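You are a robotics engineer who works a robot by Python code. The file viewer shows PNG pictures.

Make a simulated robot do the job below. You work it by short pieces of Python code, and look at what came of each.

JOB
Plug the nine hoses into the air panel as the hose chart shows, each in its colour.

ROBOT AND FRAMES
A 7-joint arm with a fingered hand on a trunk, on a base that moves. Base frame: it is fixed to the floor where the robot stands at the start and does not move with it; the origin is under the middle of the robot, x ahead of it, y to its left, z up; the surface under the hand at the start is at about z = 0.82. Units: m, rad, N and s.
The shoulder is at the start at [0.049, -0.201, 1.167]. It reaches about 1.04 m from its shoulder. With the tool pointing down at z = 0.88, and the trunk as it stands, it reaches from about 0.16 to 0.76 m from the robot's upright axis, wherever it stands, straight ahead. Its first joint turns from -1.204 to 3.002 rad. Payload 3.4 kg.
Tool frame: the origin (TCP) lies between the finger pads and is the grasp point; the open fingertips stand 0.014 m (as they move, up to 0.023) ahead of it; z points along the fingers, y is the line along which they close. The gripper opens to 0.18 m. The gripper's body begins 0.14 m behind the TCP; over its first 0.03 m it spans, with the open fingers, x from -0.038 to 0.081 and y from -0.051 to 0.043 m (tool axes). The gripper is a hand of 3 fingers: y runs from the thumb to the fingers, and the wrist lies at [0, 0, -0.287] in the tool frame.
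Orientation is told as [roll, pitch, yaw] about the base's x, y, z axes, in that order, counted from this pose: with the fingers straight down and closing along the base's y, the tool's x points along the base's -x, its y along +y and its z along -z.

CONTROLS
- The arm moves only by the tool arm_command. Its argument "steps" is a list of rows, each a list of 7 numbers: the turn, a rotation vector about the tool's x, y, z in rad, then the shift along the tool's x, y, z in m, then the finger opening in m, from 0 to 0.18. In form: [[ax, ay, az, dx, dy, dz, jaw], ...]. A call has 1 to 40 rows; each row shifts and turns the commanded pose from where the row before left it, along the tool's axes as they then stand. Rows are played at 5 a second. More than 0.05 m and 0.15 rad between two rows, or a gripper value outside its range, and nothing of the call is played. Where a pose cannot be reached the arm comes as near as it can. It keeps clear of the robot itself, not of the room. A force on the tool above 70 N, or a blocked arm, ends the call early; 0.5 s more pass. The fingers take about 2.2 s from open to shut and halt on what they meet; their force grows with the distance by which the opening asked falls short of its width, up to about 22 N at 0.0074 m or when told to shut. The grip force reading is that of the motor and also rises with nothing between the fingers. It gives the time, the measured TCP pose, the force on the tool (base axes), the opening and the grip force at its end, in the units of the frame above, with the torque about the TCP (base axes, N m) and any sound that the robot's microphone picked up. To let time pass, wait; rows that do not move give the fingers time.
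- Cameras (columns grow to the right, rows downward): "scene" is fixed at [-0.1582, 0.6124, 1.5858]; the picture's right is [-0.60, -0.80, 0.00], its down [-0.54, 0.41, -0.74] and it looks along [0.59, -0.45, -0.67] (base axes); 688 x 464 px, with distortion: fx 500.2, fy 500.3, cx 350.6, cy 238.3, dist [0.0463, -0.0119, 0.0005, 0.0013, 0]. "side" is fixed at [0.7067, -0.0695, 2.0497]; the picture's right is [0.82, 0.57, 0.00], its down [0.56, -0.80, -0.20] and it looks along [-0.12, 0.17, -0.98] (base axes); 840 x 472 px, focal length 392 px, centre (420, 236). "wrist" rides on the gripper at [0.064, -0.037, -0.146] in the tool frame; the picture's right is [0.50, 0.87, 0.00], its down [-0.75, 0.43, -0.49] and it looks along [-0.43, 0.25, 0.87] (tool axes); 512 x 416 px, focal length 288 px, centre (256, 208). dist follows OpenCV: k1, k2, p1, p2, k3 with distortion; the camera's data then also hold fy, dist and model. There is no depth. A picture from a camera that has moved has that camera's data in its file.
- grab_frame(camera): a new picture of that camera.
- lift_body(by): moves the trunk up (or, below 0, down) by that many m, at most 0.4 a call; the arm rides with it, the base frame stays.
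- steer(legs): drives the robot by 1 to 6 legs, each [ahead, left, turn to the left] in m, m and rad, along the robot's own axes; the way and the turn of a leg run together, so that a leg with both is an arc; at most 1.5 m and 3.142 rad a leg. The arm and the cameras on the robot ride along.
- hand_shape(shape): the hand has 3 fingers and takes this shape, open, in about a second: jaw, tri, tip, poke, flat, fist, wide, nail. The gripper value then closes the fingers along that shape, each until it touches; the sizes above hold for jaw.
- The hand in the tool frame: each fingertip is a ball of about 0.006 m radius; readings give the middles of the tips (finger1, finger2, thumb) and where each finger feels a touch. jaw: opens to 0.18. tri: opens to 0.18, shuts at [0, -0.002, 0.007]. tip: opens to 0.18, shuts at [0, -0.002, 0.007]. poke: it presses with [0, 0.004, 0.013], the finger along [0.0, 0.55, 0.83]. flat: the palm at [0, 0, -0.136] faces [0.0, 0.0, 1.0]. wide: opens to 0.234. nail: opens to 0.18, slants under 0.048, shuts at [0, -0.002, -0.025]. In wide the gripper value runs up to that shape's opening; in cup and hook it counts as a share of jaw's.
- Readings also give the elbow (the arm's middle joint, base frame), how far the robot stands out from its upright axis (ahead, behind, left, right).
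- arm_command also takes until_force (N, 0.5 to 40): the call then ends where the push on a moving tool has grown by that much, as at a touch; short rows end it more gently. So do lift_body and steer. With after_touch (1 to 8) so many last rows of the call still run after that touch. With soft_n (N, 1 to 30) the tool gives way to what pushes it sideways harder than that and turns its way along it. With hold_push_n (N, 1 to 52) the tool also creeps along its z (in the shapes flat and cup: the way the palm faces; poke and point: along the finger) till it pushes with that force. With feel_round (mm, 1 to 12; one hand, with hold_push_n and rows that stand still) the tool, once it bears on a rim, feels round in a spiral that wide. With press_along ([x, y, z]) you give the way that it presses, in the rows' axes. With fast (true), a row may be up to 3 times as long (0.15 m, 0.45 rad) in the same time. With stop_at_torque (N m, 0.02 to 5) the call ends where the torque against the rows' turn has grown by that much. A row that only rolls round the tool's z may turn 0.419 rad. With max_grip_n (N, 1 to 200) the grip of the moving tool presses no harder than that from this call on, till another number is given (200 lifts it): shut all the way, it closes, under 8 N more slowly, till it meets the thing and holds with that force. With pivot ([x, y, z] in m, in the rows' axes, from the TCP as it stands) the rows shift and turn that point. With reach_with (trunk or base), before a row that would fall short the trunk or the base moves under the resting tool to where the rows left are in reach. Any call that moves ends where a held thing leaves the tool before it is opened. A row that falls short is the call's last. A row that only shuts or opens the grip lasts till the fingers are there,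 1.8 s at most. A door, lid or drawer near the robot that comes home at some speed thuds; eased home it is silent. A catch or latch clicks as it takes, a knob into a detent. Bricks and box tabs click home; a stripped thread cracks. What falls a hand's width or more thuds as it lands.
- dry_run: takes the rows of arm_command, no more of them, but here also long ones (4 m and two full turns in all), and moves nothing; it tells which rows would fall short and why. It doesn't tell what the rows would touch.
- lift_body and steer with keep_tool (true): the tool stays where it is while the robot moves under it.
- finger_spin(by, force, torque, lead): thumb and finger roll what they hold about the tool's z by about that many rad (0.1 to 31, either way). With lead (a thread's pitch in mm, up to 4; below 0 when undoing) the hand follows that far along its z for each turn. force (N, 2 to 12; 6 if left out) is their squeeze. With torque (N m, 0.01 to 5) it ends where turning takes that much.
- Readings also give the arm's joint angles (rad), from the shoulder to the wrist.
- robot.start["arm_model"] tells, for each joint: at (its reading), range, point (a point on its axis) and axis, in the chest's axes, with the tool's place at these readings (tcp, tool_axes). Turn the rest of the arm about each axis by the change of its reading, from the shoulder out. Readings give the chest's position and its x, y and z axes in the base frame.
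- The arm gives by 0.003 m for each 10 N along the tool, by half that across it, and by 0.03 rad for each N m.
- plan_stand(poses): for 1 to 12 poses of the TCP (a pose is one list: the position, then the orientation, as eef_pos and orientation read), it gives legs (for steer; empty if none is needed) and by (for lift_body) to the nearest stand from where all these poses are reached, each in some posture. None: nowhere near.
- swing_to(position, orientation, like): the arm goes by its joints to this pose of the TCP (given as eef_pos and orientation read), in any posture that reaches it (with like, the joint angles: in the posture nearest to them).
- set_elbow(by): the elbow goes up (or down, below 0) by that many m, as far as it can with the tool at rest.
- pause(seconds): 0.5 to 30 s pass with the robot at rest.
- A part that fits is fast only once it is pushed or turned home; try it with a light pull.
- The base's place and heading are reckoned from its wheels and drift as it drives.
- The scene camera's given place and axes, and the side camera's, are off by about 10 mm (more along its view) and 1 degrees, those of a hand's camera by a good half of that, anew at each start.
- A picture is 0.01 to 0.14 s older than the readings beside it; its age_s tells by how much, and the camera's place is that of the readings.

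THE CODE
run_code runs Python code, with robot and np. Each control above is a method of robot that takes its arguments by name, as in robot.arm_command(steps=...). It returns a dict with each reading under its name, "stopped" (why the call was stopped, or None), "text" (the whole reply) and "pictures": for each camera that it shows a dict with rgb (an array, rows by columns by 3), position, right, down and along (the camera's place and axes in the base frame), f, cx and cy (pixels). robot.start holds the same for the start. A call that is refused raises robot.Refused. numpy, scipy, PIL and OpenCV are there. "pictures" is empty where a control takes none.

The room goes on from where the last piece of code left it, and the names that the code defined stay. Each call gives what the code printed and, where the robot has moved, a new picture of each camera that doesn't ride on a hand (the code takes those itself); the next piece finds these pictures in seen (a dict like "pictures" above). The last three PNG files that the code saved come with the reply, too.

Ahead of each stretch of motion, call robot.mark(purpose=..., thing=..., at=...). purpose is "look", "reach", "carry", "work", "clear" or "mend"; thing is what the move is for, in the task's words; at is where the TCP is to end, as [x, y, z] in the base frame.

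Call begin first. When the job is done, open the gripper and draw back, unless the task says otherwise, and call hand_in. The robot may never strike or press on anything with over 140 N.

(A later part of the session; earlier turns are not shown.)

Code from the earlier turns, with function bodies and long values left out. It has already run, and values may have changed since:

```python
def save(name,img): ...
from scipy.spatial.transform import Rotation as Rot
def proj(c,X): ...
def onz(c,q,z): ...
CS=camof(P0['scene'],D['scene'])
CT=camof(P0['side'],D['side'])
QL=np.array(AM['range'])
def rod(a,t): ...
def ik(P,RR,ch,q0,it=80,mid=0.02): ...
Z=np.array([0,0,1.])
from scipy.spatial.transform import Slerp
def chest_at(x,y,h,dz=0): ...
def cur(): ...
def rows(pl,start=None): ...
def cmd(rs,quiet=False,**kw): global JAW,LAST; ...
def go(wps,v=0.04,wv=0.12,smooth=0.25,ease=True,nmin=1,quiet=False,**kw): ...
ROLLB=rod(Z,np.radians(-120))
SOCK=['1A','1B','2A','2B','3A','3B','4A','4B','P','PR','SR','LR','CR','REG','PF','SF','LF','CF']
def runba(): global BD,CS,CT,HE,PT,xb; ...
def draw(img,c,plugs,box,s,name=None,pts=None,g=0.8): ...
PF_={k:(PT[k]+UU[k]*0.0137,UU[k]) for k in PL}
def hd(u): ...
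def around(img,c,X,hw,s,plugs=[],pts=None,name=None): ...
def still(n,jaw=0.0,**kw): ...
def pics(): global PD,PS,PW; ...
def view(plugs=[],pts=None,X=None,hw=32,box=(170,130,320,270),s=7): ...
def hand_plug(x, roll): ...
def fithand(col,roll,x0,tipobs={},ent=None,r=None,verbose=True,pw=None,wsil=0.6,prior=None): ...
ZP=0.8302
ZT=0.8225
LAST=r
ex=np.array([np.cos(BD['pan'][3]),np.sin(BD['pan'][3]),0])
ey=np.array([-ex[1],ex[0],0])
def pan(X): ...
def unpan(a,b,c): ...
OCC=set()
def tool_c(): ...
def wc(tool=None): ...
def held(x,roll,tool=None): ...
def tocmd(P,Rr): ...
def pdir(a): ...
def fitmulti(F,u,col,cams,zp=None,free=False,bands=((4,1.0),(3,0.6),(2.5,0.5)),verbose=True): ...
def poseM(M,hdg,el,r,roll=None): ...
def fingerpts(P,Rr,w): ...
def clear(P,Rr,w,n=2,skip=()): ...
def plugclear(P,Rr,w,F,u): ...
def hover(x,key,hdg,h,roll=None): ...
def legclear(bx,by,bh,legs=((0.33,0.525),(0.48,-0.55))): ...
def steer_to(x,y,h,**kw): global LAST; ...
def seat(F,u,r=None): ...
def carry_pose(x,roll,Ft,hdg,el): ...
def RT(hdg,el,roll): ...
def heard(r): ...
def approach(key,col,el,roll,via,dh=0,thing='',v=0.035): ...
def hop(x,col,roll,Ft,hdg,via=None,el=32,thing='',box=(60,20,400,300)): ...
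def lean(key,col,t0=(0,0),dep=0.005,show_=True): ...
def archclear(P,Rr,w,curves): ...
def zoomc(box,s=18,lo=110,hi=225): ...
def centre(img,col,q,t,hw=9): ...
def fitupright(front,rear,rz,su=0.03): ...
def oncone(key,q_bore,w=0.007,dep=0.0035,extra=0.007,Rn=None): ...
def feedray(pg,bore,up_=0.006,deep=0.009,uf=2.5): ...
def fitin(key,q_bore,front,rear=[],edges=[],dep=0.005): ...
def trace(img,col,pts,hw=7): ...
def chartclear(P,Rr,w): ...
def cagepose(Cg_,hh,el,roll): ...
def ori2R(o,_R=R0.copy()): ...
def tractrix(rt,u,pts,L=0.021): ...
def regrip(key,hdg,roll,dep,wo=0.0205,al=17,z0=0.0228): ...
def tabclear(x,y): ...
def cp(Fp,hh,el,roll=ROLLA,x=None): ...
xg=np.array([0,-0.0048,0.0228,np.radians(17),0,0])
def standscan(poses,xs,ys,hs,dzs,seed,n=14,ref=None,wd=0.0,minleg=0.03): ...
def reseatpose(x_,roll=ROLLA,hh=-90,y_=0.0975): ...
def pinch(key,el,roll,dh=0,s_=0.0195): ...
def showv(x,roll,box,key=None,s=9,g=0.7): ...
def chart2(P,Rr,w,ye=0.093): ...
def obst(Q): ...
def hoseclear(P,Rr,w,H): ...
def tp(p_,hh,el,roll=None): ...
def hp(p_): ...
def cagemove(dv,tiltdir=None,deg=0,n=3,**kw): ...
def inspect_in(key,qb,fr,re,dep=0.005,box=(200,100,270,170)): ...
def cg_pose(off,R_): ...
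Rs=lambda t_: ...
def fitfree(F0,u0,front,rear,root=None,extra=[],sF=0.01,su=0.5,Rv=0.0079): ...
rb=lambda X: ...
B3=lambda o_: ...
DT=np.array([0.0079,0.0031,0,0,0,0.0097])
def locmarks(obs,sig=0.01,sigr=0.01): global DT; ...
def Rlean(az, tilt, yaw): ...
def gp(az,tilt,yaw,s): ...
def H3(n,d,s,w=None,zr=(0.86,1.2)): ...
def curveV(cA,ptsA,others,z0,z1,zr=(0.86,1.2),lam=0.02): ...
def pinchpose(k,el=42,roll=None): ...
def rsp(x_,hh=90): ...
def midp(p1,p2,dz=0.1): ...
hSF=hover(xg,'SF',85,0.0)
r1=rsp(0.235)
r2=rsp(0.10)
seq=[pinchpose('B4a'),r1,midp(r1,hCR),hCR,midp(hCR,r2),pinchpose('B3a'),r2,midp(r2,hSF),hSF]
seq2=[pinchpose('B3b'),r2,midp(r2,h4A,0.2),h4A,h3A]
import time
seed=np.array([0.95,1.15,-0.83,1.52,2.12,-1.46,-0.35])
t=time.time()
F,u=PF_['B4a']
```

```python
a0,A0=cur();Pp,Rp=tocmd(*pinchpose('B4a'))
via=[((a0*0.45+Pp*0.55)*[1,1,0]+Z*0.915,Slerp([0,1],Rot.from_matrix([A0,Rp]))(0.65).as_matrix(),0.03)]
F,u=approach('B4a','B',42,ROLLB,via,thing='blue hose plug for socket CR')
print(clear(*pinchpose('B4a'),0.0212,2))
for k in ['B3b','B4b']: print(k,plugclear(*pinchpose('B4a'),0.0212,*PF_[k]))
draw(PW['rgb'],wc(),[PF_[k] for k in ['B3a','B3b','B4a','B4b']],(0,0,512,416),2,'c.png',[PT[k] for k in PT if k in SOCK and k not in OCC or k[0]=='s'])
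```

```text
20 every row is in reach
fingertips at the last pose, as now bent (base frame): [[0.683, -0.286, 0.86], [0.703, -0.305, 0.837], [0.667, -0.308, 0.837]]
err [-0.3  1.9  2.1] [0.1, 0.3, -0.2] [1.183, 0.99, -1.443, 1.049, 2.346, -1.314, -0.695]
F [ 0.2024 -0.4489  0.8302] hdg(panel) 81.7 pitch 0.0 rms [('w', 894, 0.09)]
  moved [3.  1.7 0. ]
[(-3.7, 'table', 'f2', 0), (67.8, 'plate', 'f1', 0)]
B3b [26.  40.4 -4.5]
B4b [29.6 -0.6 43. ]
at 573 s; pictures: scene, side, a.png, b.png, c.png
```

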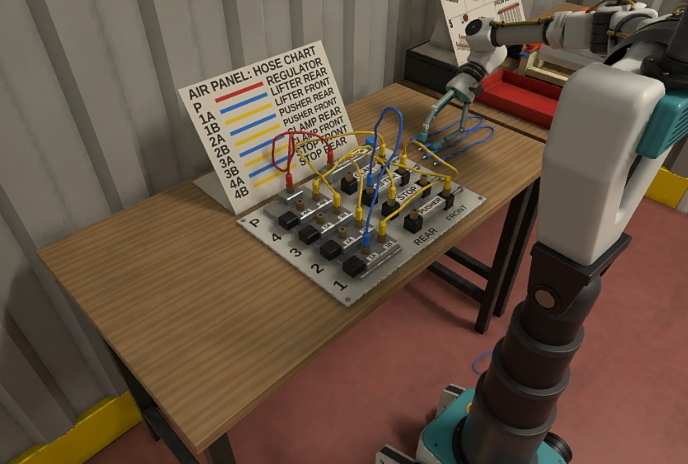

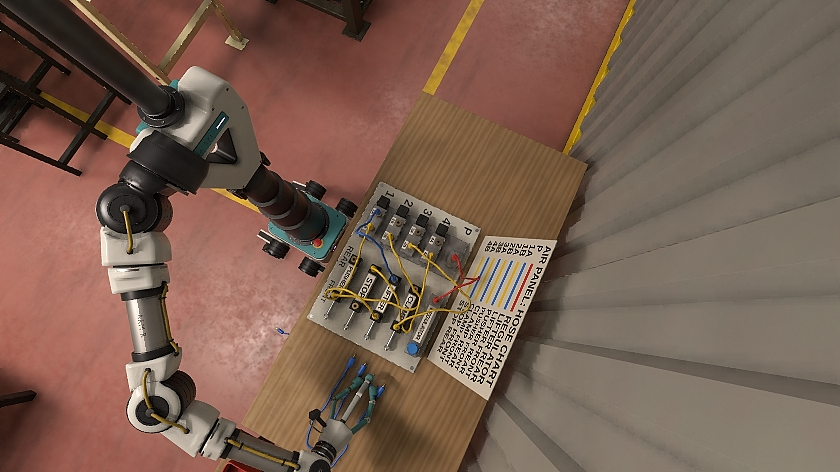

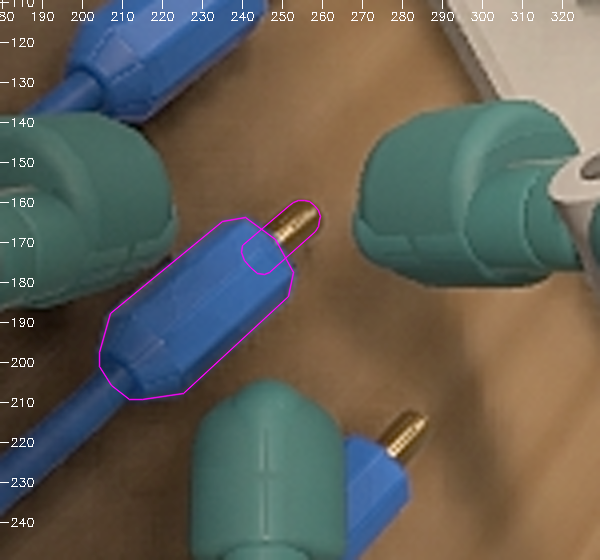

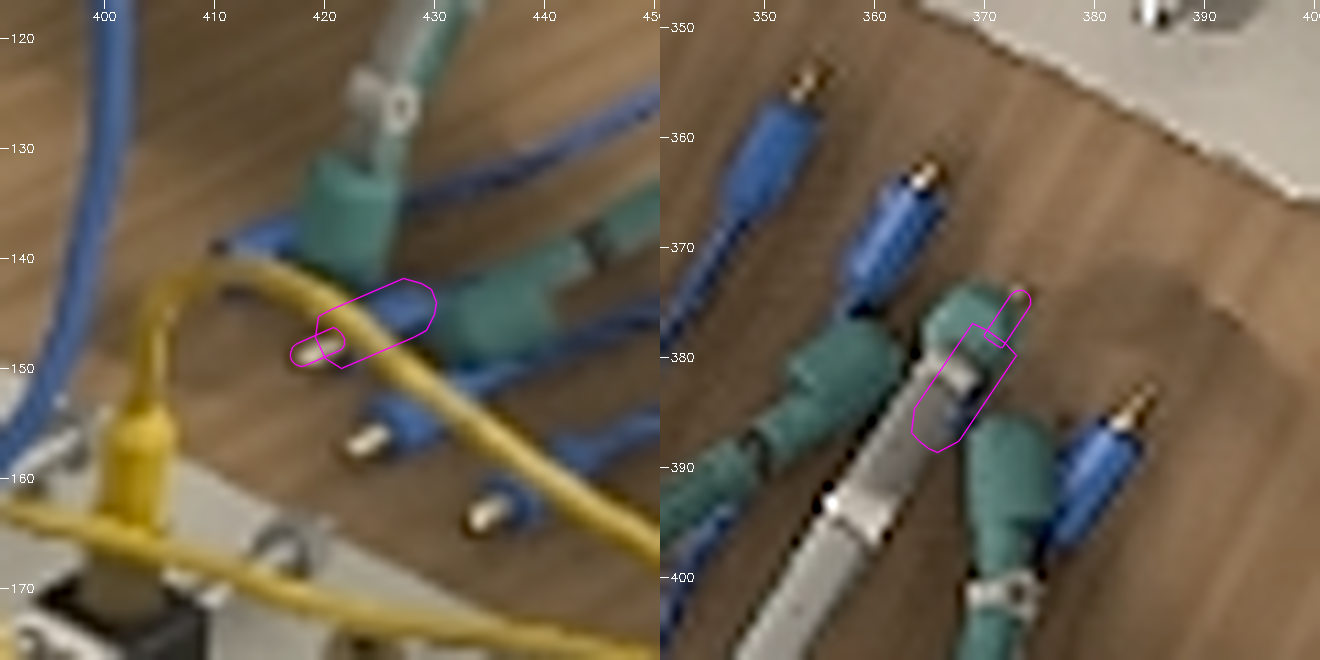

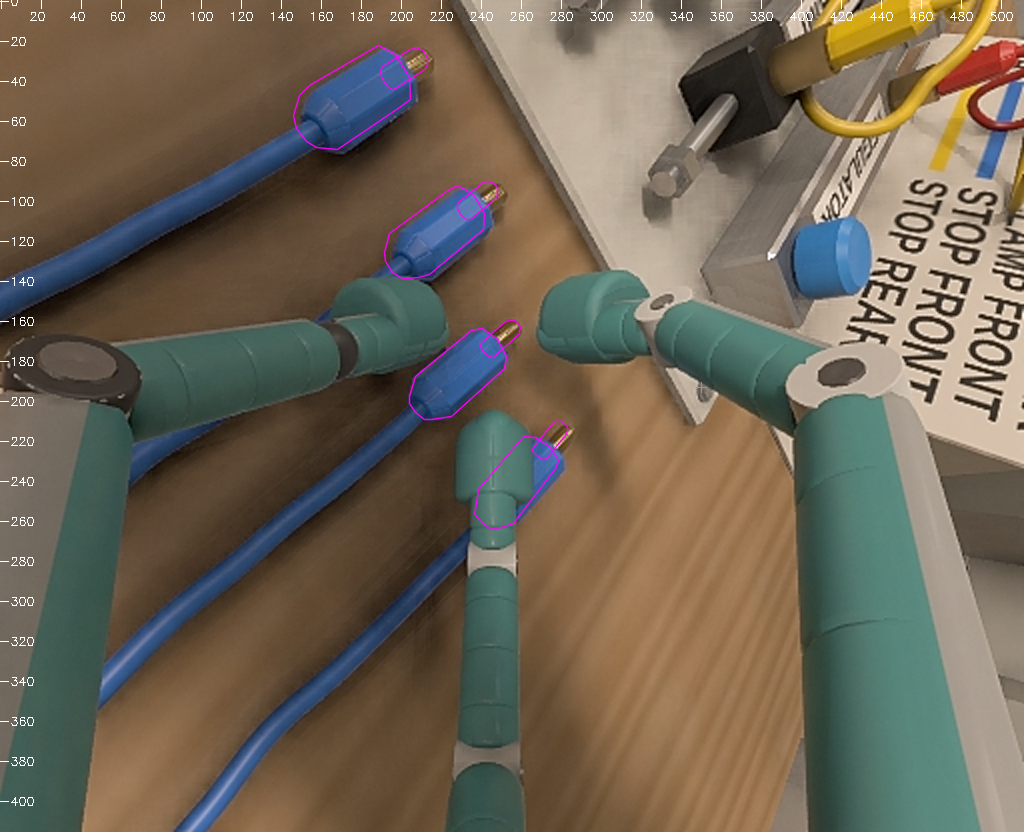

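```python
dd=ex*0.003+ey*0.0017;DT[:3]-=dd;PF_['B4a']=(PF_['B4a'][0]-dd,PF_['B4a'][1]);print(DT*1000)
xh=pinch('B4a',42,ROLLB)
assert LAST['gripper_width']>0.0125
xh=hop(xh,'B',ROLLB,unpan(0.236,-0.367,0.841),90,thing='blue hose plug to the plate edge for a firmer grip')
```

```text
[-0.0477 -3.8688 -0.1745 -0.1992 -0.0649 -2.5174]
down F [-1.2, -0.7, 4.3]
  s [ 8.4 18.7 19.2] d [-7.9  4.   5.1] lat [ -0.7  12.5 -13. ]
pinch 0.0188 4.0 [-1.3, -1.3, 3.7] ['touch: [[0.007, 0.0045, 0.0123], [-0.0082, 0.0035, 0.0055], [-0.0029, -0.011, 0.0088]]']
  s [ 8.6 18.9 19.4] d [-8.1  3.8  4.5] lat [ -0.6  12.6 -11.8]
7 every row is in reach
fingertips at the last pose, as now bent (base frame): [[0.712, -0.209, 0.847], [0.727, -0.216, 0.833], [0.703, -0.219, 0.833]]
hop 0.0172 4.1 [0.5, -2.2, 5.8] [ 2.7 -1.   1.4]
x mm [ 0.5 -5.2 21.3] al,yaw,spin [31.8 -2.3 -4.4] tip [ -0.1 -13.1  34. ] sil 0.12 277 tipres [] [] d [11.6 11.1 12.6] stations [11.3 17.5 18.8]
  s [11.3 17.5 18.8] d [-11.5  -1.7   2.4] lat [ -1.5  11.  -12.3]
[ 0.2385 -0.3674  0.8368] hdg 92 pitch 0
at 577 s; pictures: scene, side, a.png
```

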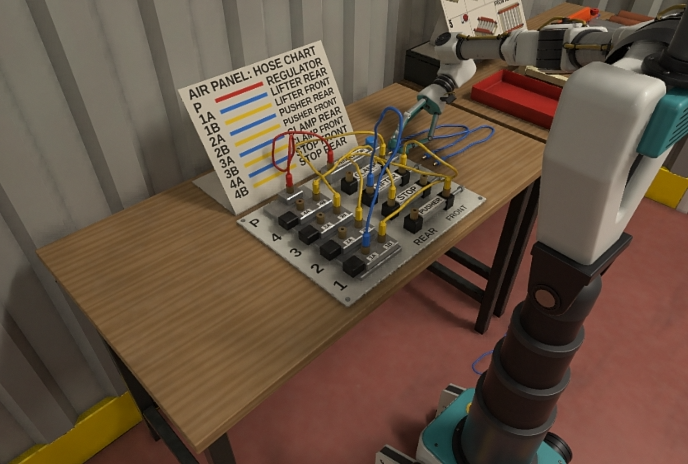

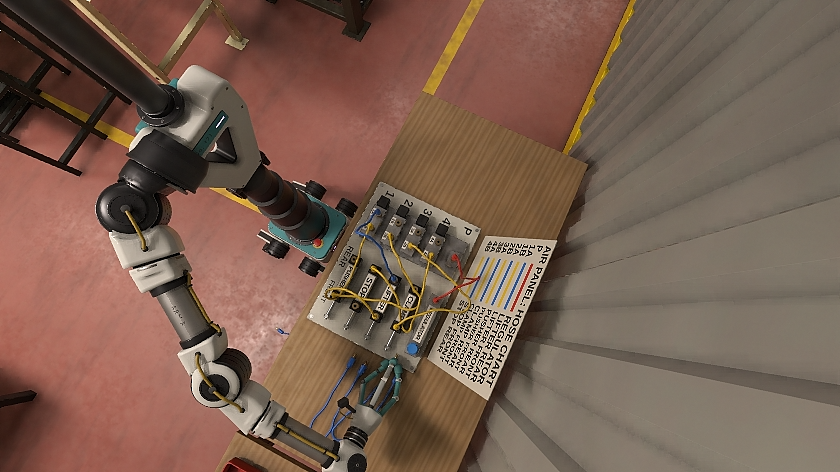

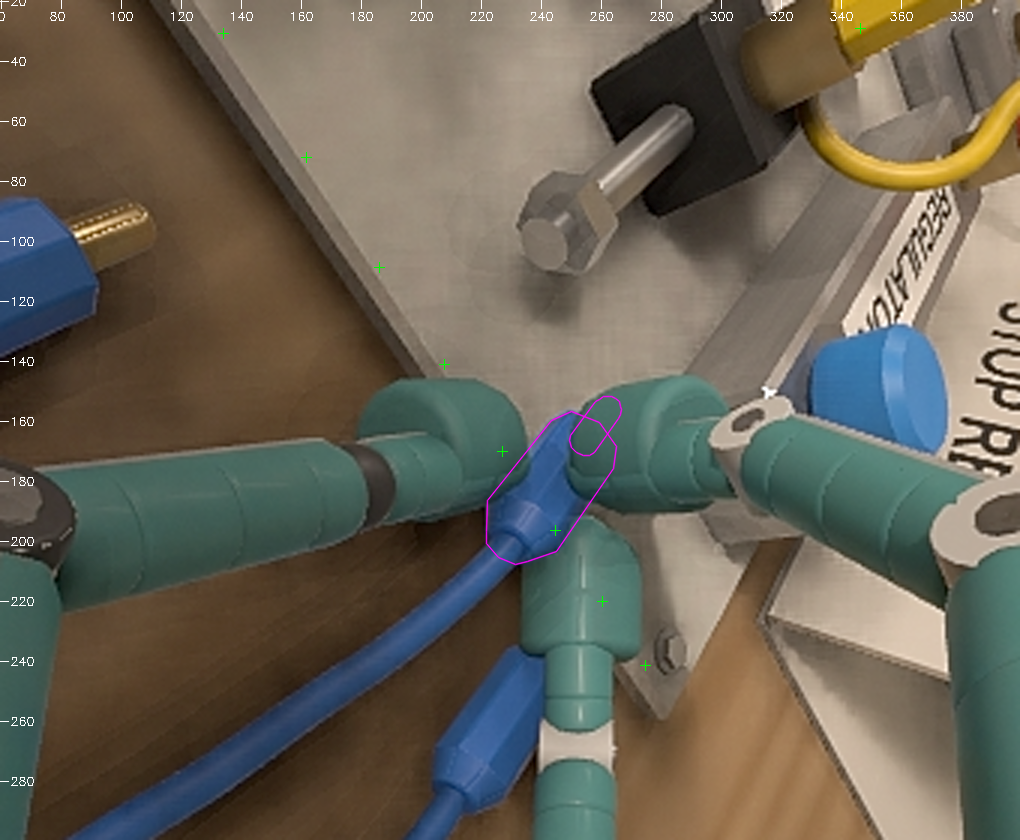

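```python
print(LAST['text'])
pics()
F0=onz(wc(),(238,243),ZP);X1=onz(wc(),(212,281),ZP);print(pan(F0),pan(X1))
u0=(F0-X1)/np.linalg.norm(F0-X1)
Fb,ub=fitmulti(X1+u0*0.031,u0,'B',[(wc(),PW['rgb'],'w')],bands=((6,1.4),(4,1.0),(3,0.6),(2.5,0.5)))
print(plugclear(*tool_c(),0.016,Fb,ub))
draw(PW['rgb'],wc(),[held(xh,ROLLB),(Fb,ub)],(190,130,320,300),6,'a.png',[PT['s3'],unpan(0.3055,-0.3795,0.829)])
save('b.png',np.hstack([around(PS['rgb'],CS,Fb,30,11,[(Fb,ub)],None),around(PD['rgb'],CT,Fb,30,11,[(Fb,ub)],None)]))
print(proj(wc(),PT['s3']),pan(PT['s3']))
for q in [(122,24),(165,77),(205,140)]: print(pan(onz(wc(),q,0.829)))
```

```text
clock: 576.7
eef_pos: [0.7162, -0.2198, 0.8438]
orientation: [0.684, 0.819, -0.595]
contact_force: [0.5, -2.2, 5.8]
wrist_torque: [-0.08, -0.22, -0.06]
gripper_width: 0.0172
grasp_force: 4.1
shape: tip
fingertips: [[0.008, 0.0041, 0.0055], [-0.0082, 0.0093, 0.0059], [-0.0004, -0.0131, 0.0061]]
touch: [[0.0046, 0.0033, 0.0085], [-0.021, 0.0118, -0.0038], [-0.0024, -0.0087, 0.0063]]
joint angles: [1.143, 0.695, -1.33, 0.642, 2.409, -1.503, -0.848]
elbow: [0.4241, -0.3972, 1.1653]
joints allow a turn about the tool's z of: [4.014, -2.269]
trunk travel left (down, up): [-0.397, 0.145]
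robot x, y, heading: [0.0751, -0.002, 0.089]
stands out: [0.692, 0.28, 0.27, 0.572]
chest position: [0.0814, -0.0088, 1.2932]
chest axes: [[0.9957, 0.0912, -0.0176], [-0.0911, 0.9958, 0.0052], [0.018, -0.0036, 0.9998]]
[ 0.2647 -0.405   0.8302] [ 0.2643 -0.4326  0.8302]
F [ 0.2657 -0.4042  0.8302] hdg(panel) 88.4 pitch -0.0 rms [('w', 761, 0.16)]
[30.1 -6.2 31.8]
[286.6063 236.7533] [ 0.2968 -0.3686  0.8301]
[ 0.146  -0.3833  0.829 ]
[ 0.1725 -0.3795  0.829 ]
[ 0.2085 -0.3807  0.829 ]
at 577 s; pictures: a.png, b.png
```

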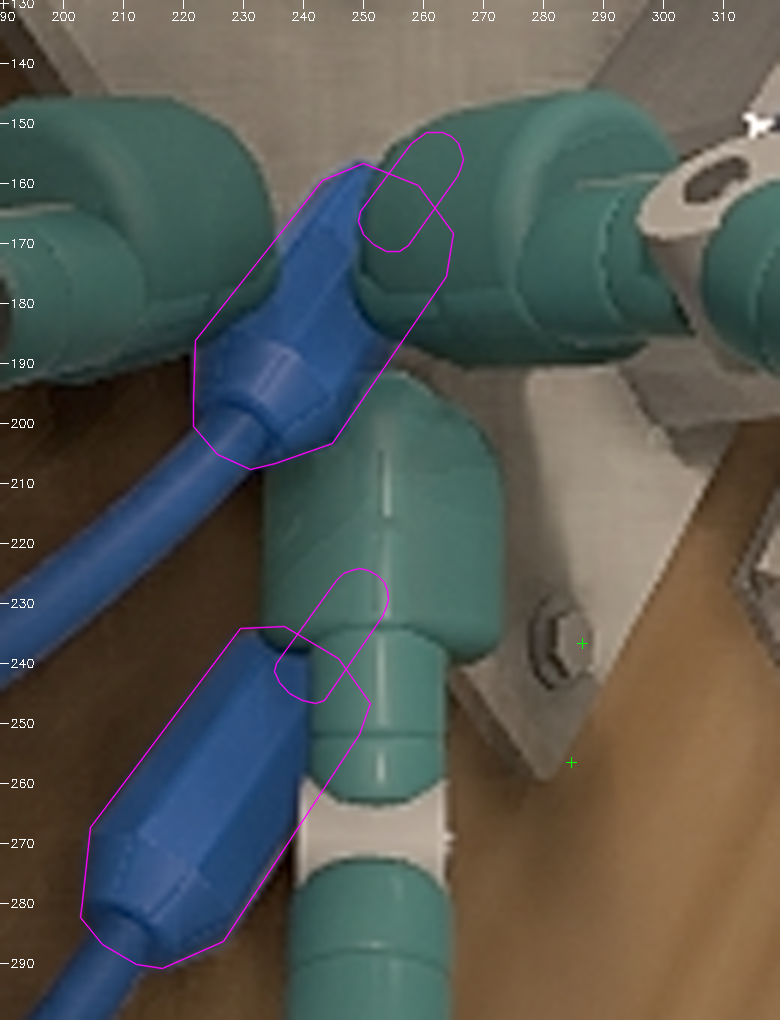

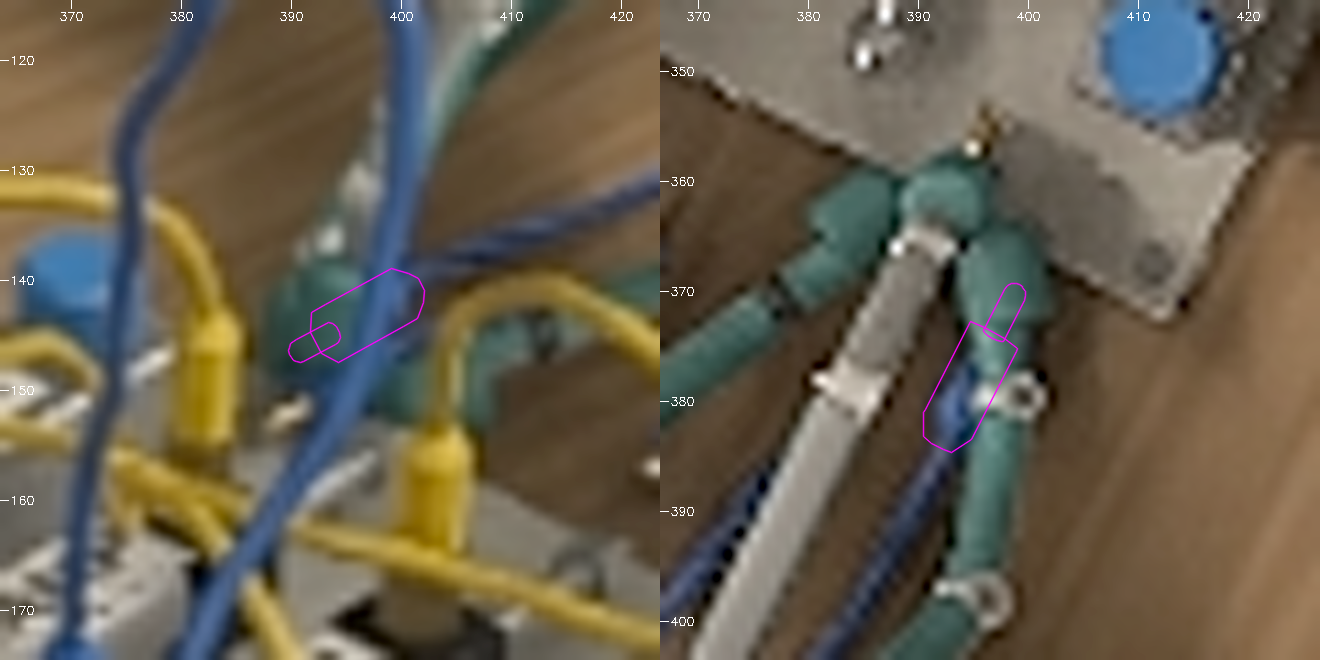

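```python
PF_['B4b']=(Fb,ub)
Pt,Rt=carry_pose(xh,ROLLB,unpan(0.2185,-0.3675,0.8395),90,32);a0,A0=cur()
robot.mark(purpose='mend',thing='shift the blue plug along the plate edge, clear of its other plug',at=[float(v) for v in Pt])
r=go([(a0+Z*0.006-ex*0.004,A0,0.012),(Pt+Z*0.003+ex*0.003,Rt,0.012),(Pt,Rt,0.012)],v=0.01)
print([l for l in r['text'].split('\n') if 'touch' in l])
pics();xh=fithand('B',ROLLB,xh);Fh,uh_,_,_=held(xh,ROLLB);seat(Fh-DT[:3],uh_);print(pan(Fh).round(4),'hdg',round(hd(uh_)-hd(ex)),'pitch',round(np.degrees(np.arcsin(uh_[2]))))
PF_['B4b']=fitmulti(Fb,ub,'B',[(wc(),PW['rgb'],'w')],bands=((6,1.4),(4,1.0),(3,0.6),(2.5,0.5)))
draw(PW['rgb'],wc(),[held(xh,ROLLB),PF_['B4b'],PF_['B3b']],(60,20,400,320),3,'a.png',[unpan(v,-0.3795,0.829) for v in np.arange(-0.05,0.31,0.02)])
P2,R2=reseatpose(pan(Fh)[0],ROLLB,90,-0.367);print([plugclear(P2,R2,0.0185,*PF_[k]) for k in ('B4b','B3b')])
```

```text
t 578.3 p [0.6956, -0.2229, 0.8457] o [0.671, 0.826, -0.593] F [0.0, 0.2, 4.0] T [-0.1, -0.16, 0.05] w 0.0166 g 3.8 stop None
  q [1.119, 0.791, -1.344, 0.822, 2.424, -1.445, -0.801] tips [[0.0067, 0.003, 0.0061], [-0.0106, 0.0072, 0.0058], [-0.0005, -0.014, 0.006]]
  > touch: [[0.0029, 0.0007, 0.0094], [-0.0078, 0.0034, 0.0059], [-0.0014, -0.0105, 0.0058]]
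  > joints allow a turn about the tool's z of: [3.84, -2.269]
  rows 5 err mm [-1.  -0.1 -0.8] rot [-0.002  0.002  0.003]
['touch: [[0.0029, 0.0007, 0.0094], [-0.0078, 0.0034, 0.0059], [-0.0014, -0.0105, 0.0058]]']
x mm [ 0.5 -3.4 22.1] al,yaw,spin [29.5 -0.9  6.2] tip [  0.3 -10.8  35.2] sil 0.12 260 tipres [] [] d [11.4 10.7 12.8] stations [12.  18.8 19.2]
  s [12.  18.8 19.2] d [-11.3  -0.2   1.5] lat [ -1.4  10.7 -12.7]
[ 0.2174 -0.3677  0.8367] hdg 91 pitch -3
F [ 0.2582 -0.4055  0.8302] hdg(panel) 87.2 pitch 0.0 rms [('w', 546, 0.25)]
[array([ 38.4, -11.2,  44.6]), array([55. , 59.2, -2.5])]
at 578 s; pictures: scene, side, a.png
```

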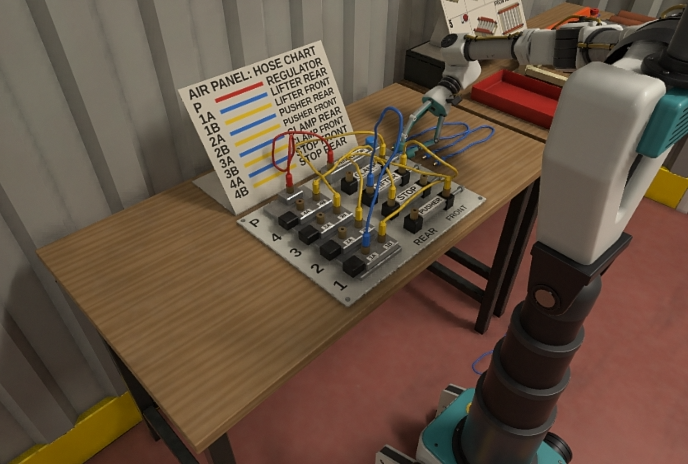

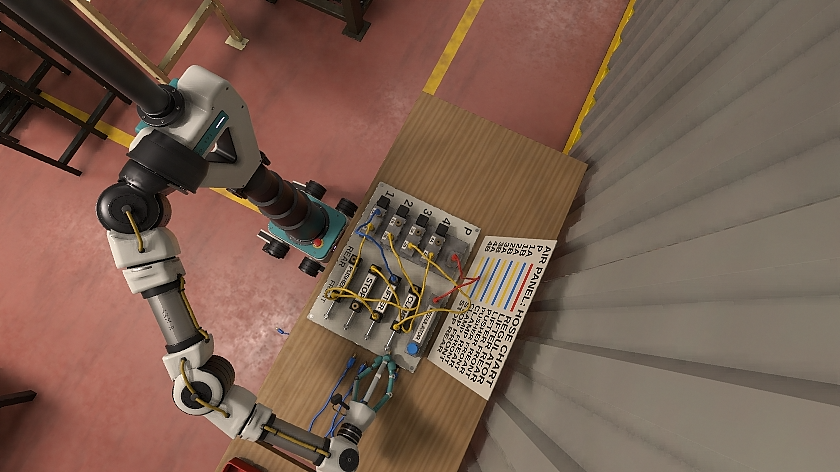

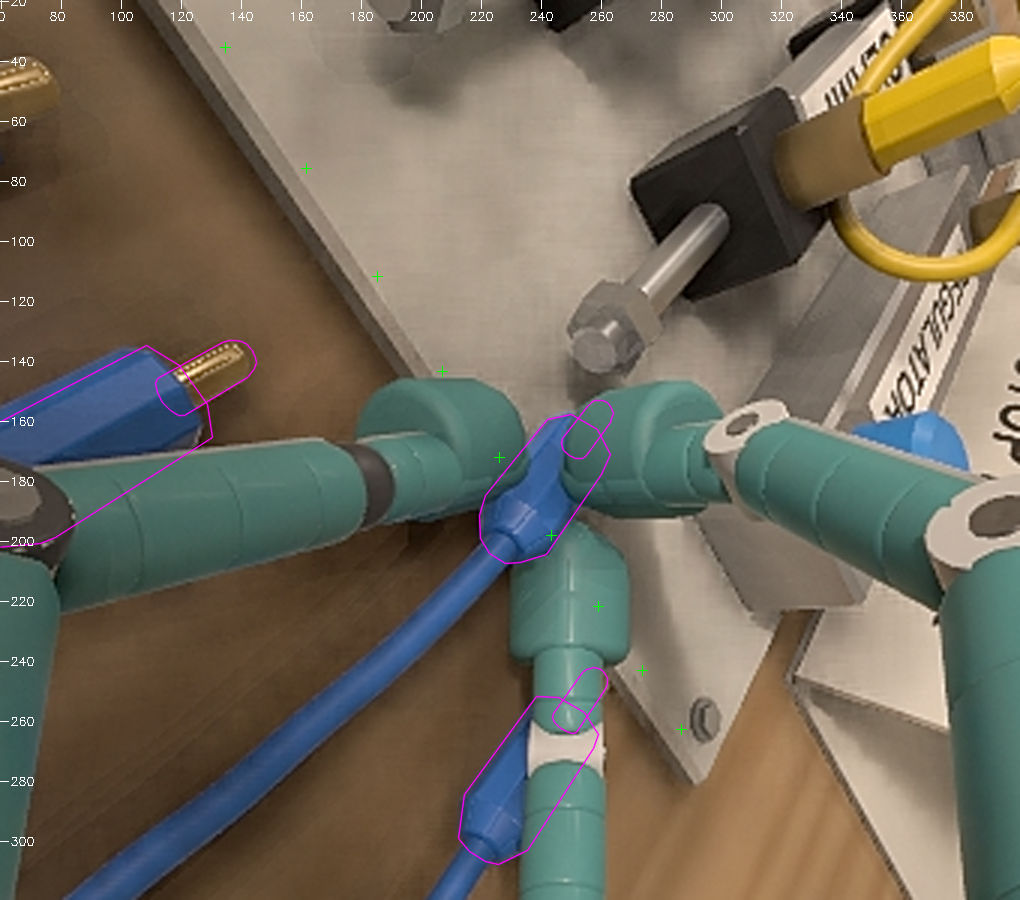

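```python
PF_['B3b']=fitmulti(*PF_['B3b'],'B',[(wc(),PW['rgb'],'w')],bands=((6,1.4),(4,1.0),(3,0.6),(2.5,0.5)))
print('now',[plugclear(*tool_c(),0.0145,*PF_[k]) for k in ('B4b','B3b')])
res=[]
for el in (30,33,36):
  for hh in range(66,96,4):
    for x_ in np.arange(0.208,0.24,0.003):
        y_=-0.367-max(0,0.0115*np.sin(np.radians(abs(90-hh)))-0.001)
        M=unpan(x_,y_,ZT+0.0042)-pdir(hh)*0.0198;P2,R2=poseM(M,hh,el,0.0138,ROLLB)
        c_=[plugclear(P2,R2,0.0185,*PF_[k]).min() for k in ('B4b','B3b')]
        res.append((min(c_),el,hh,round(x_,3),round(y_,4),c_,clear(P2,R2,0.0185,1,skip=('table',))[0]))
for el in (30,33,36):
    for o in sorted([o for o in res if o[1]==el],key=lambda o:-o[0])[:5]: print(o)
    for o in sorted([o for o in res if o[1]==el and o[2]>=78],key=lambda o:-o[0])[:2]: print('  ',o)
print(clear(*reseatpose(0.2185,ROLLB,90,-0.367),0.0185,1,skip=('table',)))
```

```text
F [ 0.1655 -0.4267  0.8302] hdg(panel) 83.9 pitch 0.0 rms [('w', 1379, 0.39)]
now [array([41.8, -1. , 44.1]), array([58.2, 58.9,  7. ])]
(np.float64(4.4), 30, 66, np.float64(0.208), np.float64(-0.3707), [np.float64(24.6), np.float64(4.4)], (-1.8, 'plate', 'th', 0))
(np.float64(2.6), 30, 66, np.float64(0.211), np.float64(-0.3707), [np.float64(21.7), np.float64(2.6)], (-1.8, 'plate', 'th', 0))
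(np.float64(1.1), 30, 66, np.float64(0.214), np.float64(-0.3707), [np.float64(18.7), np.float64(1.1)], (-1.8, 'plate', 'th', 0))
(np.float64(0.8), 30, 70, np.float64(0.208), np.float64(-0.3699), [np.float64(20.0), np.float64(0.8)], (-1.1, 'plate', 'th', 0))
(np.float64(-0.7), 30, 66, np.float64(0.217), np.float64(-0.3707), [np.float64(15.8), np.float64(-0.7)], (-1.8, 'plate', 'th', 0))
   (np.float64(-6.3), 30, 78, np.float64(0.208), np.float64(-0.3684), [np.float64(11.0), np.float64(-6.3)], (-0.1, 'plate', 'th', 0))
   (np.float64(-6.3), 30, 94, np.float64(0.238), -0.367, [np.float64(-6.3), np.float64(22.2)], (0.7, 'plate', 'f2', 0))
(np.float64(4.5), 33, 66, np.float64(0.208), np.float64(-0.3707), [np.float64(24.6), np.float64(4.5)], (-1.8, 'plate', 'th', 0))
(np.float64(2.8), 33, 66, np.float64(0.211), np.float64(-0.3707), [np.float64(21.6), np.float64(2.8)], (-1.8, 'plate', 'th', 0))
(np.float64(1.4), 33, 66, np.float64(0.214), np.float64(-0.3707), [np.float64(18.7), np.float64(1.4)], (-1.8, 'plate', 'th', 0))
(np.float64(1.0), 33, 70, np.float64(0.208), np.float64(-0.3699), [np.float64(20.0), np.float64(1.0)], (-1.1, 'plate', 'th', 0))
(np.float64(-0.3), 33, 66, np.float64(0.217), np.float64(-0.3707), [np.float64(15.7), np.float64(-0.3)], (-1.8, 'plate', 'th', 0))
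   (np.float64(-4.8), 33, 82, np.float64(0.22), np.float64(-0.3676), [np.float64(-4.8), np.float64(-4.7)], (0.3, 'plate', 'th', 0))
   (np.float64(-5.1), 33, 78, np.float64(0.223), np.float64(-0.3684), [np.float64(-3.8), np.float64(-5.1)], (-0.1, 'plate', 'th', 0))
(np.float64(4.9), 36, 66, np.float64(0.208), np.float64(-0.3707), [np.float64(24.5), np.float64(4.9)], (-1.7, 'plate', 'th', 0))
(np.float64(3.3), 36, 66, np.float64(0.211), np.float64(-0.3707), [np.float64(21.6), np.float64(3.3)], (-1.7, 'plate', 'th', 0))
(np.float64(2.1), 36, 66, np.float64(0.214), np.float64(-0.3707), [np.float64(18.7), np.float64(2.1)], (-1.7, 'plate', 'th', 0))
(np.float64(1.5), 36, 70, np.float64(0.208), np.float64(-0.3699), [np.float64(20.0), np.float64(1.5)], (-1.1, 'plate', 'th', 0))
(np.float64(0.5), 36, 66, np.float64(0.217), np.float64(-0.3707), [np.float64(15.7), np.float64(0.5)], (-1.7, 'plate', 'th', 0))
   (np.float64(-3.2), 36, 78, np.float64(0.22), np.float64(-0.3684), [np.float64(-0.5), np.float64(-3.2)], (-0.1, 'plate', 'th', 0))
   (np.float64(-3.3), 36, 78, np.float64(0.223), np.float64(-0.3684), [np.float64(-3.3), np.float64(-2.4)], (-0.1, 'plate', 'th', 0))
[(1.7, 'plate', 'th', 0)]
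at 578 s; pictures: none, as the robot has not moved
```

```python
def seatpose(x_,y_,hh,el,ro,dep=0.0075,s_l=0.0198):
    F=unpan(x_,y_,0.8365);u=pdir(hh);P2,R2=poseM(F-u*s_l-Z*dep,hh,el,0.0138,ROLLB);Q=rod(u,np.radians(ro));return F+Q@(P2-F),Q@R2
res=[]
for el in (32,35,38):
  for hh in (78,82,86,90,94):
   for ro in (-20,-15,-10,-5,0,5,10,15,20):
    for x_ in np.arange(0.214,0.245,0.004):
        P2,R2=seatpose(x_,-0.3675,hh,el,ro)
        c_=[plugclear(P2,R2,0.0185,*PF_[k]).min() for k in ('B4b','B3b')];fp=fingerpts(P2,R2,0.0185)[:72];tb=((fp[:,2]-fp[:,3]-ZT)*1000).reshape(3,24)
        res.append((min(c_+[tb[:,3:].min(),tb[:,0].min()+2]),el,hh,ro,round(x_,3),c_,tb[:,0].round(1).tolist(),tb[:,3:].min().round(1),clear(P2,R2,0.0185,1,skip=('table',))[0]))
for el in (32,35,38):
    for o in sorted([o for o in res if o[1]==el],key=lambda o:-o[0])[:5]: print(o)
```

```text
(np.float64(-1.3), 32, 78, 5, np.float64(0.218), [np.float64(1.3), np.float64(-1.3)], [19.2, -1.2, 1.1], np.float64(-0.1), (-1.1, 'plate', 'th', 0))
(np.float64(-1.935148582577484), 32, 78, 10, np.float64(0.214), [np.float64(4.7), np.float64(0.4)], [19.1, -2.3, 2.3], np.float64(-1.9), (-0.9, 'plate', 'th', 0))
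(np.float64(-1.935148582577484), 32, 78, 10, np.float64(0.218), [np.float64(1.6), np.float64(1.5)], [19.1, -2.3, 2.3], np.float64(-1.9), (-0.9, 'plate', 'th', 0))
(np.float64(-1.935148582577484), 32, 82, 10, np.float64(0.214), [np.float64(-0.0), np.float64(0.9)], [19.1, -2.3, 2.3], np.float64(-1.9), (0.2, 'plate', 'th', 0))
(np.float64(-2.1), 32, 78, 10, np.float64(0.222), [np.float64(-2.1), np.float64(2.6)], [19.1, -2.3, 2.3], np.float64(-1.9), (-0.9, 'plate', 'th', 0))
(np.float64(0.4), 35, 78, 5, np.float64(0.218), [np.float64(1.3), np.float64(0.4)], [18.6, -1.2, 1.1], np.float64(0.6), (-1.1, 'plate', 'th', 0))
(np.float64(0.0), 35, 82, 5, np.float64(0.214), [np.float64(0.7), np.float64(0.0)], [18.6, -1.2, 1.1], np.float64(0.6), (0.1, 'plate', 'th', 0))
(np.float64(-0.9), 35, 78, 5, np.float64(0.214), [np.float64(5.3), np.float64(-0.9)], [18.6, -1.2, 1.1], np.float64(0.6), (-1.1, 'plate', 'th', 0))
(np.float64(-1.259862010563828), 35, 78, 10, np.float64(0.214), [np.float64(5.0), np.float64(2.2)], [18.5, -2.3, 2.3], np.float64(-1.3), (-0.9, 'plate', 'th', 0))
(np.float64(-1.259862010563828), 35, 78, 10, np.float64(0.218), [np.float64(1.1), np.float64(3.3)], [18.5, -2.3, 2.3], np.float64(-1.3), (-0.9, 'plate', 'th', 0))
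(np.float64(0.8083498851908493), 38, 78, 5, np.float64(0.214), [np.float64(5.4), np.float64(1.0)], [17.9, -1.2, 1.1], np.float64(1.2), (-1.0, 'plate', 'th', 0))
(np.float64(0.8083498851908493), 38, 78, 5, np.float64(0.218), [np.float64(1.5), np.float64(2.1)], [17.9, -1.2, 1.1], np.float64(1.2), (-1.0, 'plate', 'th', 0))
(np.float64(0.8083498851908493), 38, 82, 5, np.float64(0.214), [np.float64(1.2), np.float64(1.8)], [17.9, -1.2, 1.1], np.float64(1.2), (0.1, 'plate', 'th', 0))
(np.float64(-0.5907721053325377), 38, 78, 10, np.float64(0.214), [np.float64(4.7), np.float64(4.0)], [17.8, -2.2, 2.3], np.float64(-0.6), (-0.9, 'plate', 'th', 0))
(np.float64(-0.5907721053325377), 38, 78, 10, np.float64(0.218), [np.float64(0.9), np.float64(5.1)], [17.8, -2.2, 2.3], np.float64(-0.6), (-0.9, 'plate', 'th', 0))
at 578 s; pictures: none, as the robot has not moved
```

```python
hh=80;Fe=unpan(0.216,-0.3682,0.8365);uu=pdir(hh);Q=rod(uu,np.radians(6))
R1=Q@RT(hh,34,ROLLB);P1=Fe+Z*0.0012-R1@hand_plug(xh,ROLLB)[0];P1,R1=tocmd(P1,R1)
P2,R2=tocmd(*seatpose(0.216,-0.3682,hh,35,6,dep=0.0085))
a0,A0=cur();Rh=Slerp([0,1],Rot.from_matrix([A0,R1]))(0.5).as_matrix()
robot.mark(purpose='work',thing='take the blue plug in a firm grip at the plate edge',at=[float(v) for v in P2])
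r=cmd(rows([((a0+P1)/2+Z*0.004,Rh,0.012),(P1+Z*0.002,R1,0.012),(P1,R1,0.012)]));print([l for l in r['text'].split('\n') if 'touch' in l])
pics();xh=fithand('B',ROLLB,xh);Fh,uh_,_,_=held(xh,ROLLB);seat(Fh-DT[:3],uh_);print(pan(Fh).round(4),'hdg',round(hd(uh_)-hd(ex)),'pitch',round(np.degrees(np.arcsin(uh_[2]))))
for k in ('B4b','B3b'): PF_[k]=fitmulti(*PF_[k],'B',[(wc(),PW['rgb'],'w')],bands=((6,1.4),(4,1.0),(3,0.6),(2.5,0.5)))
draw(PW['rgb'],wc(),[held(xh,ROLLB),PF_['B4b'],PF_['B3b']],(60,20,400,320),3,'a.png',[unpan(v,-0.3795,0.829) for v in np.arange(-0.05,0.31,0.02)])
print([plugclear(P2+DT[:3],R2,0.0185,*PF_[k]) for k in ('B4b','B3b')])
```

```text
t 579.3 p [0.6913, -0.2224, 0.8466] o [0.525, 0.88, -0.879] F [-1.3, -1.8, 0.2] T [-0.02, 0.01, 0.0] w 0.0174 g 2.8 stop None
  q [1.126, 0.918, -1.419, 1.056, 2.473, -1.244, -0.576] tips [[0.0067, 0.004, 0.0063], [-0.0116, 0.0071, 0.0071], [0.0001, -0.0135, 0.0065]]
  > touch: [-, [-0.0095, 0.0026, 0.0068], [-0.0035, -0.0097, 0.0069]]
  > joints allow a turn about the tool's z of: [3.665, -2.618]
['touch: [-, [-0.0095, 0.0026, 0.0068], [-0.0035, -0.0097, 0.0069]]']
x mm [ 1.2 -3.7 20.9] al,yaw,spin [32.8  1.2  9.1] tip [  1.5 -11.8  33.5] sil 0.1 270 tipres [] [] d [11.4 11.2 12.6] stations [10.1 16.9 18. ]
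  s [10.1 16.9 18. ] d [-11.4   2.3  -0.5] lat [  0.3  10.9 -12.6]
[ 0.2165 -0.368   0.8378] hdg 79 pitch -1
F [ 0.2499 -0.4146  0.8302] hdg(panel) 110.5 pitch 0.0 rms [('w', 492, 0.35)]
F [ 0.1661 -0.4259  0.8302] hdg(panel) 84.4 pitch 0.0 rms [('w', 577, 0.26)]
[array([34.2, -2.1, 40.7]), array([54.3, 52.6, -0.3])]
at 579 s; pictures: scene, side, a.png
```

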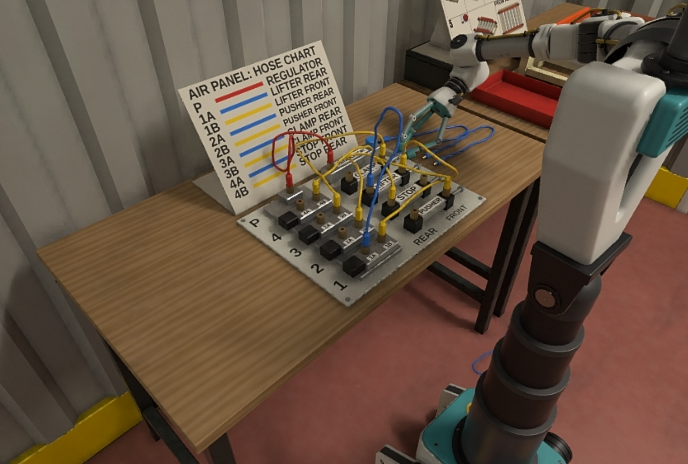

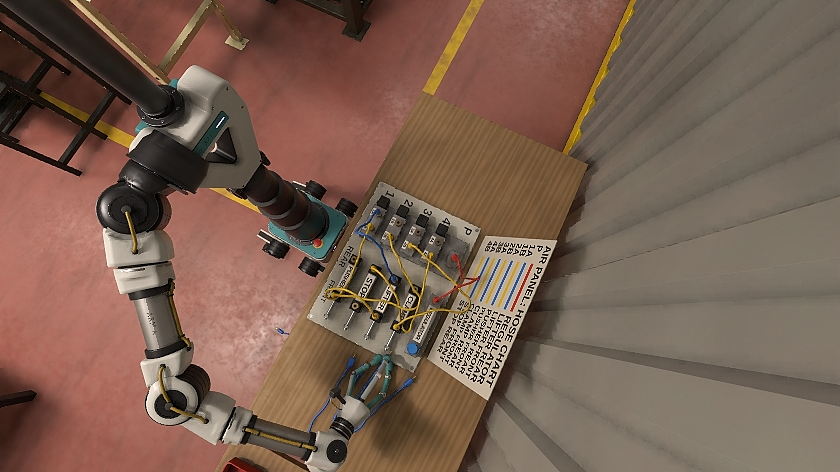

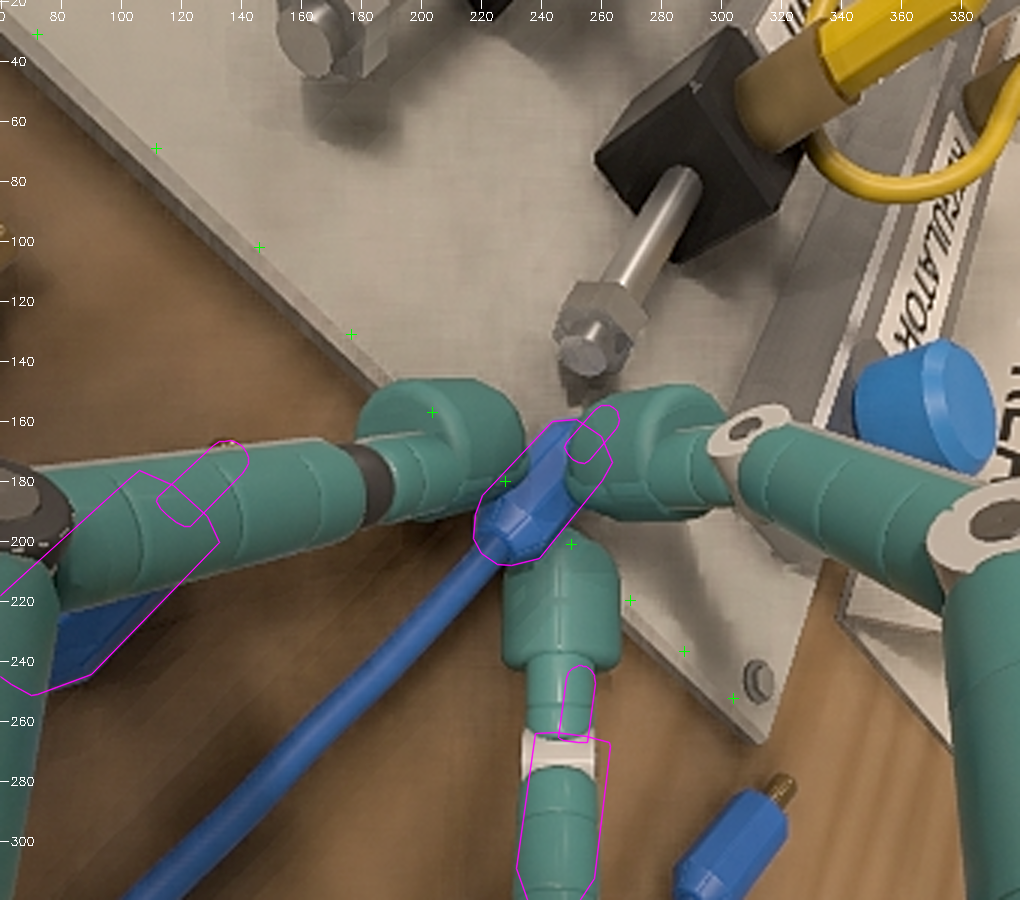

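```python
X1=onz(wc(),(312,291),ZP);X2=onz(wc(),(290,318),ZP);u0=(X1-X2)/np.linalg.norm(X1-X2)
PF_['B4b']=fitmulti(X1,u0,'B',[(wc(),PW['rgb'],'w'),(CT,PD['rgb'],'d')],bands=((6,1.4),(4,1.0),(3,0.6),(2.5,0.5)))
a0,A0=cur();Pa=a0+ex*0.009+ey*0.0006-Z*0.0012
P2,R2=tocmd(*seatpose(0.2255,-0.3675,81,31,2,dep=0.0092));print([plugclear(P2+DT[:3],R2,0.0185,*PF_[k]) for k in ('B4b','B3b')],clear(P2+DT[:3],R2,0.0185,2))
r=cmd(rows([((a0+Pa)/2+Z*0.0006,A0,0.012),(Pa,A0,0.012),(Pa*0.55+P2*0.45,R2,0.0185),(P2,R2,0.0185)]));Fe=unpan(0.2255,-0.3675,0.8363)-DT[:3];uu=pdir(81);seat(Fe,uu)
r=still(2,0.0,max_grip_n=6);seat(Fe,uu)
a0,A0=cur();r=go([(a0+Z*0.035+uu*0.003,A0,0.0)],v=0.018,max_grip_n=9)
pics();xh=fithand('B',ROLLB,np.array([0,-0.007,0.022,np.radians(22),0,0]));Fh,uh_,_,_=held(xh,ROLLB);seat(Fh-DT[:3],uh_)
view([held(xh,ROLLB)],hw=30,box=(180,110,330,250),s=5)
```

```text
F [ 0.3102 -0.3999  0.8302] hdg(panel) 63.4 pitch -0.0 rms [('w', 819, 0.1), ('d', 98, 0.19)]
[array([75.3, 17.5, 84. ]), array([61. , 62.8, -2.3])] [(-2.3, 'table', 'f2', 0), (-0.2, 'plate', 'th', 0)]
t 580.5 p [0.6981, -0.2218, 0.8428] o [0.658, 0.864, -0.763] F [-3.0, 1.1, 12.0] T [0.12, 0.17, 0.0] w 0.019 g 0.0 stop None
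  q [1.082, 0.883, -1.36, 0.97, 2.494, -1.272, -0.693] tips [[0.0084, 0.0049, 0.0067], [-0.0127, 0.0083, 0.0071], [0.0001, -0.0135, 0.0065]]
  > touch: [[0.004, 0.0028, 0.0088], [-0.0108, 0.0037, 0.0066], [-0.004, -0.0146, 0.0116]]
  > joints allow a turn about the tool's z of: [3.84, -2.443]
  s [ 9.9 18.1 18.6] d [-11.2   3.7   2.3] lat [ -2.5  10.5 -14.7]
t 581.4 p [0.6984, -0.2222, 0.8424] o [0.66, 0.864, -0.76] F [-3.4, 0.9, 11.0] T [0.13, 0.09, 0.03] w 0.0177 g 6.0 stop None
  q [1.08, 0.88, -1.356, 0.962, 2.496, -1.278, -0.698] tips [[0.0079, 0.0037, 0.0054], [-0.0115, 0.0073, 0.0064], [0.0003, -0.0125, 0.0056]]
  > mean force: [-3.85, 1.68, 11.96]
  > touch: [[0.0052, 0.0039, 0.0107], [-0.0083, 0.0036, 0.0061], [-0.0023, -0.0128, 0.0096]]
  > joints allow a turn about the tool's z of: [3.84, -2.443]
  s [12.  18.8 19.4] d [-10.6   3.2   1.7] lat [ -3.    9.4 -13.6]
t 582.7 p [0.7003, -0.2199, 0.8723] o [0.649, 0.857, -0.771] F [-0.1, -0.6, -0.3] T [0.01, 0.0, 0.0] w 0.0169 g 6.5 stop None
  q [1.115, 0.942, -1.356, 1.087, 2.475, -1.244, -0.616] tips [[0.0045, 0.0026, 0.0049], [-0.0122, 0.0068, 0.0076], [-0.0005, -0.012, 0.0057]]
  > touch: [[0.0017, 0.0006, 0.0068], [-0.0108, 0.0031, 0.0074], [-0.0017, -0.0091, 0.0059]]
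  > joints allow a turn about the tool's z of: [3.84, -2.443]
  rows 4 err mm [ 1.9 -0.7 -5.1] rot [-0.01  -0.    -0.003]
x mm [ 1.4 -2.7 23. ] al,yaw,spin [29.  -1.6  2.6] tip [  0.9 -10.   36.1] sil 0.12 253 tipres [] [] d [11.1 10.2 12.1] stations [14.6 18.6 19.3]
  s [14.6 18.5 19.3] d [-11.    1.5  -0.9] lat [ -1.4  10.1 -12. ]
at 583 s; pictures: scene, side, a.png, b.png
```

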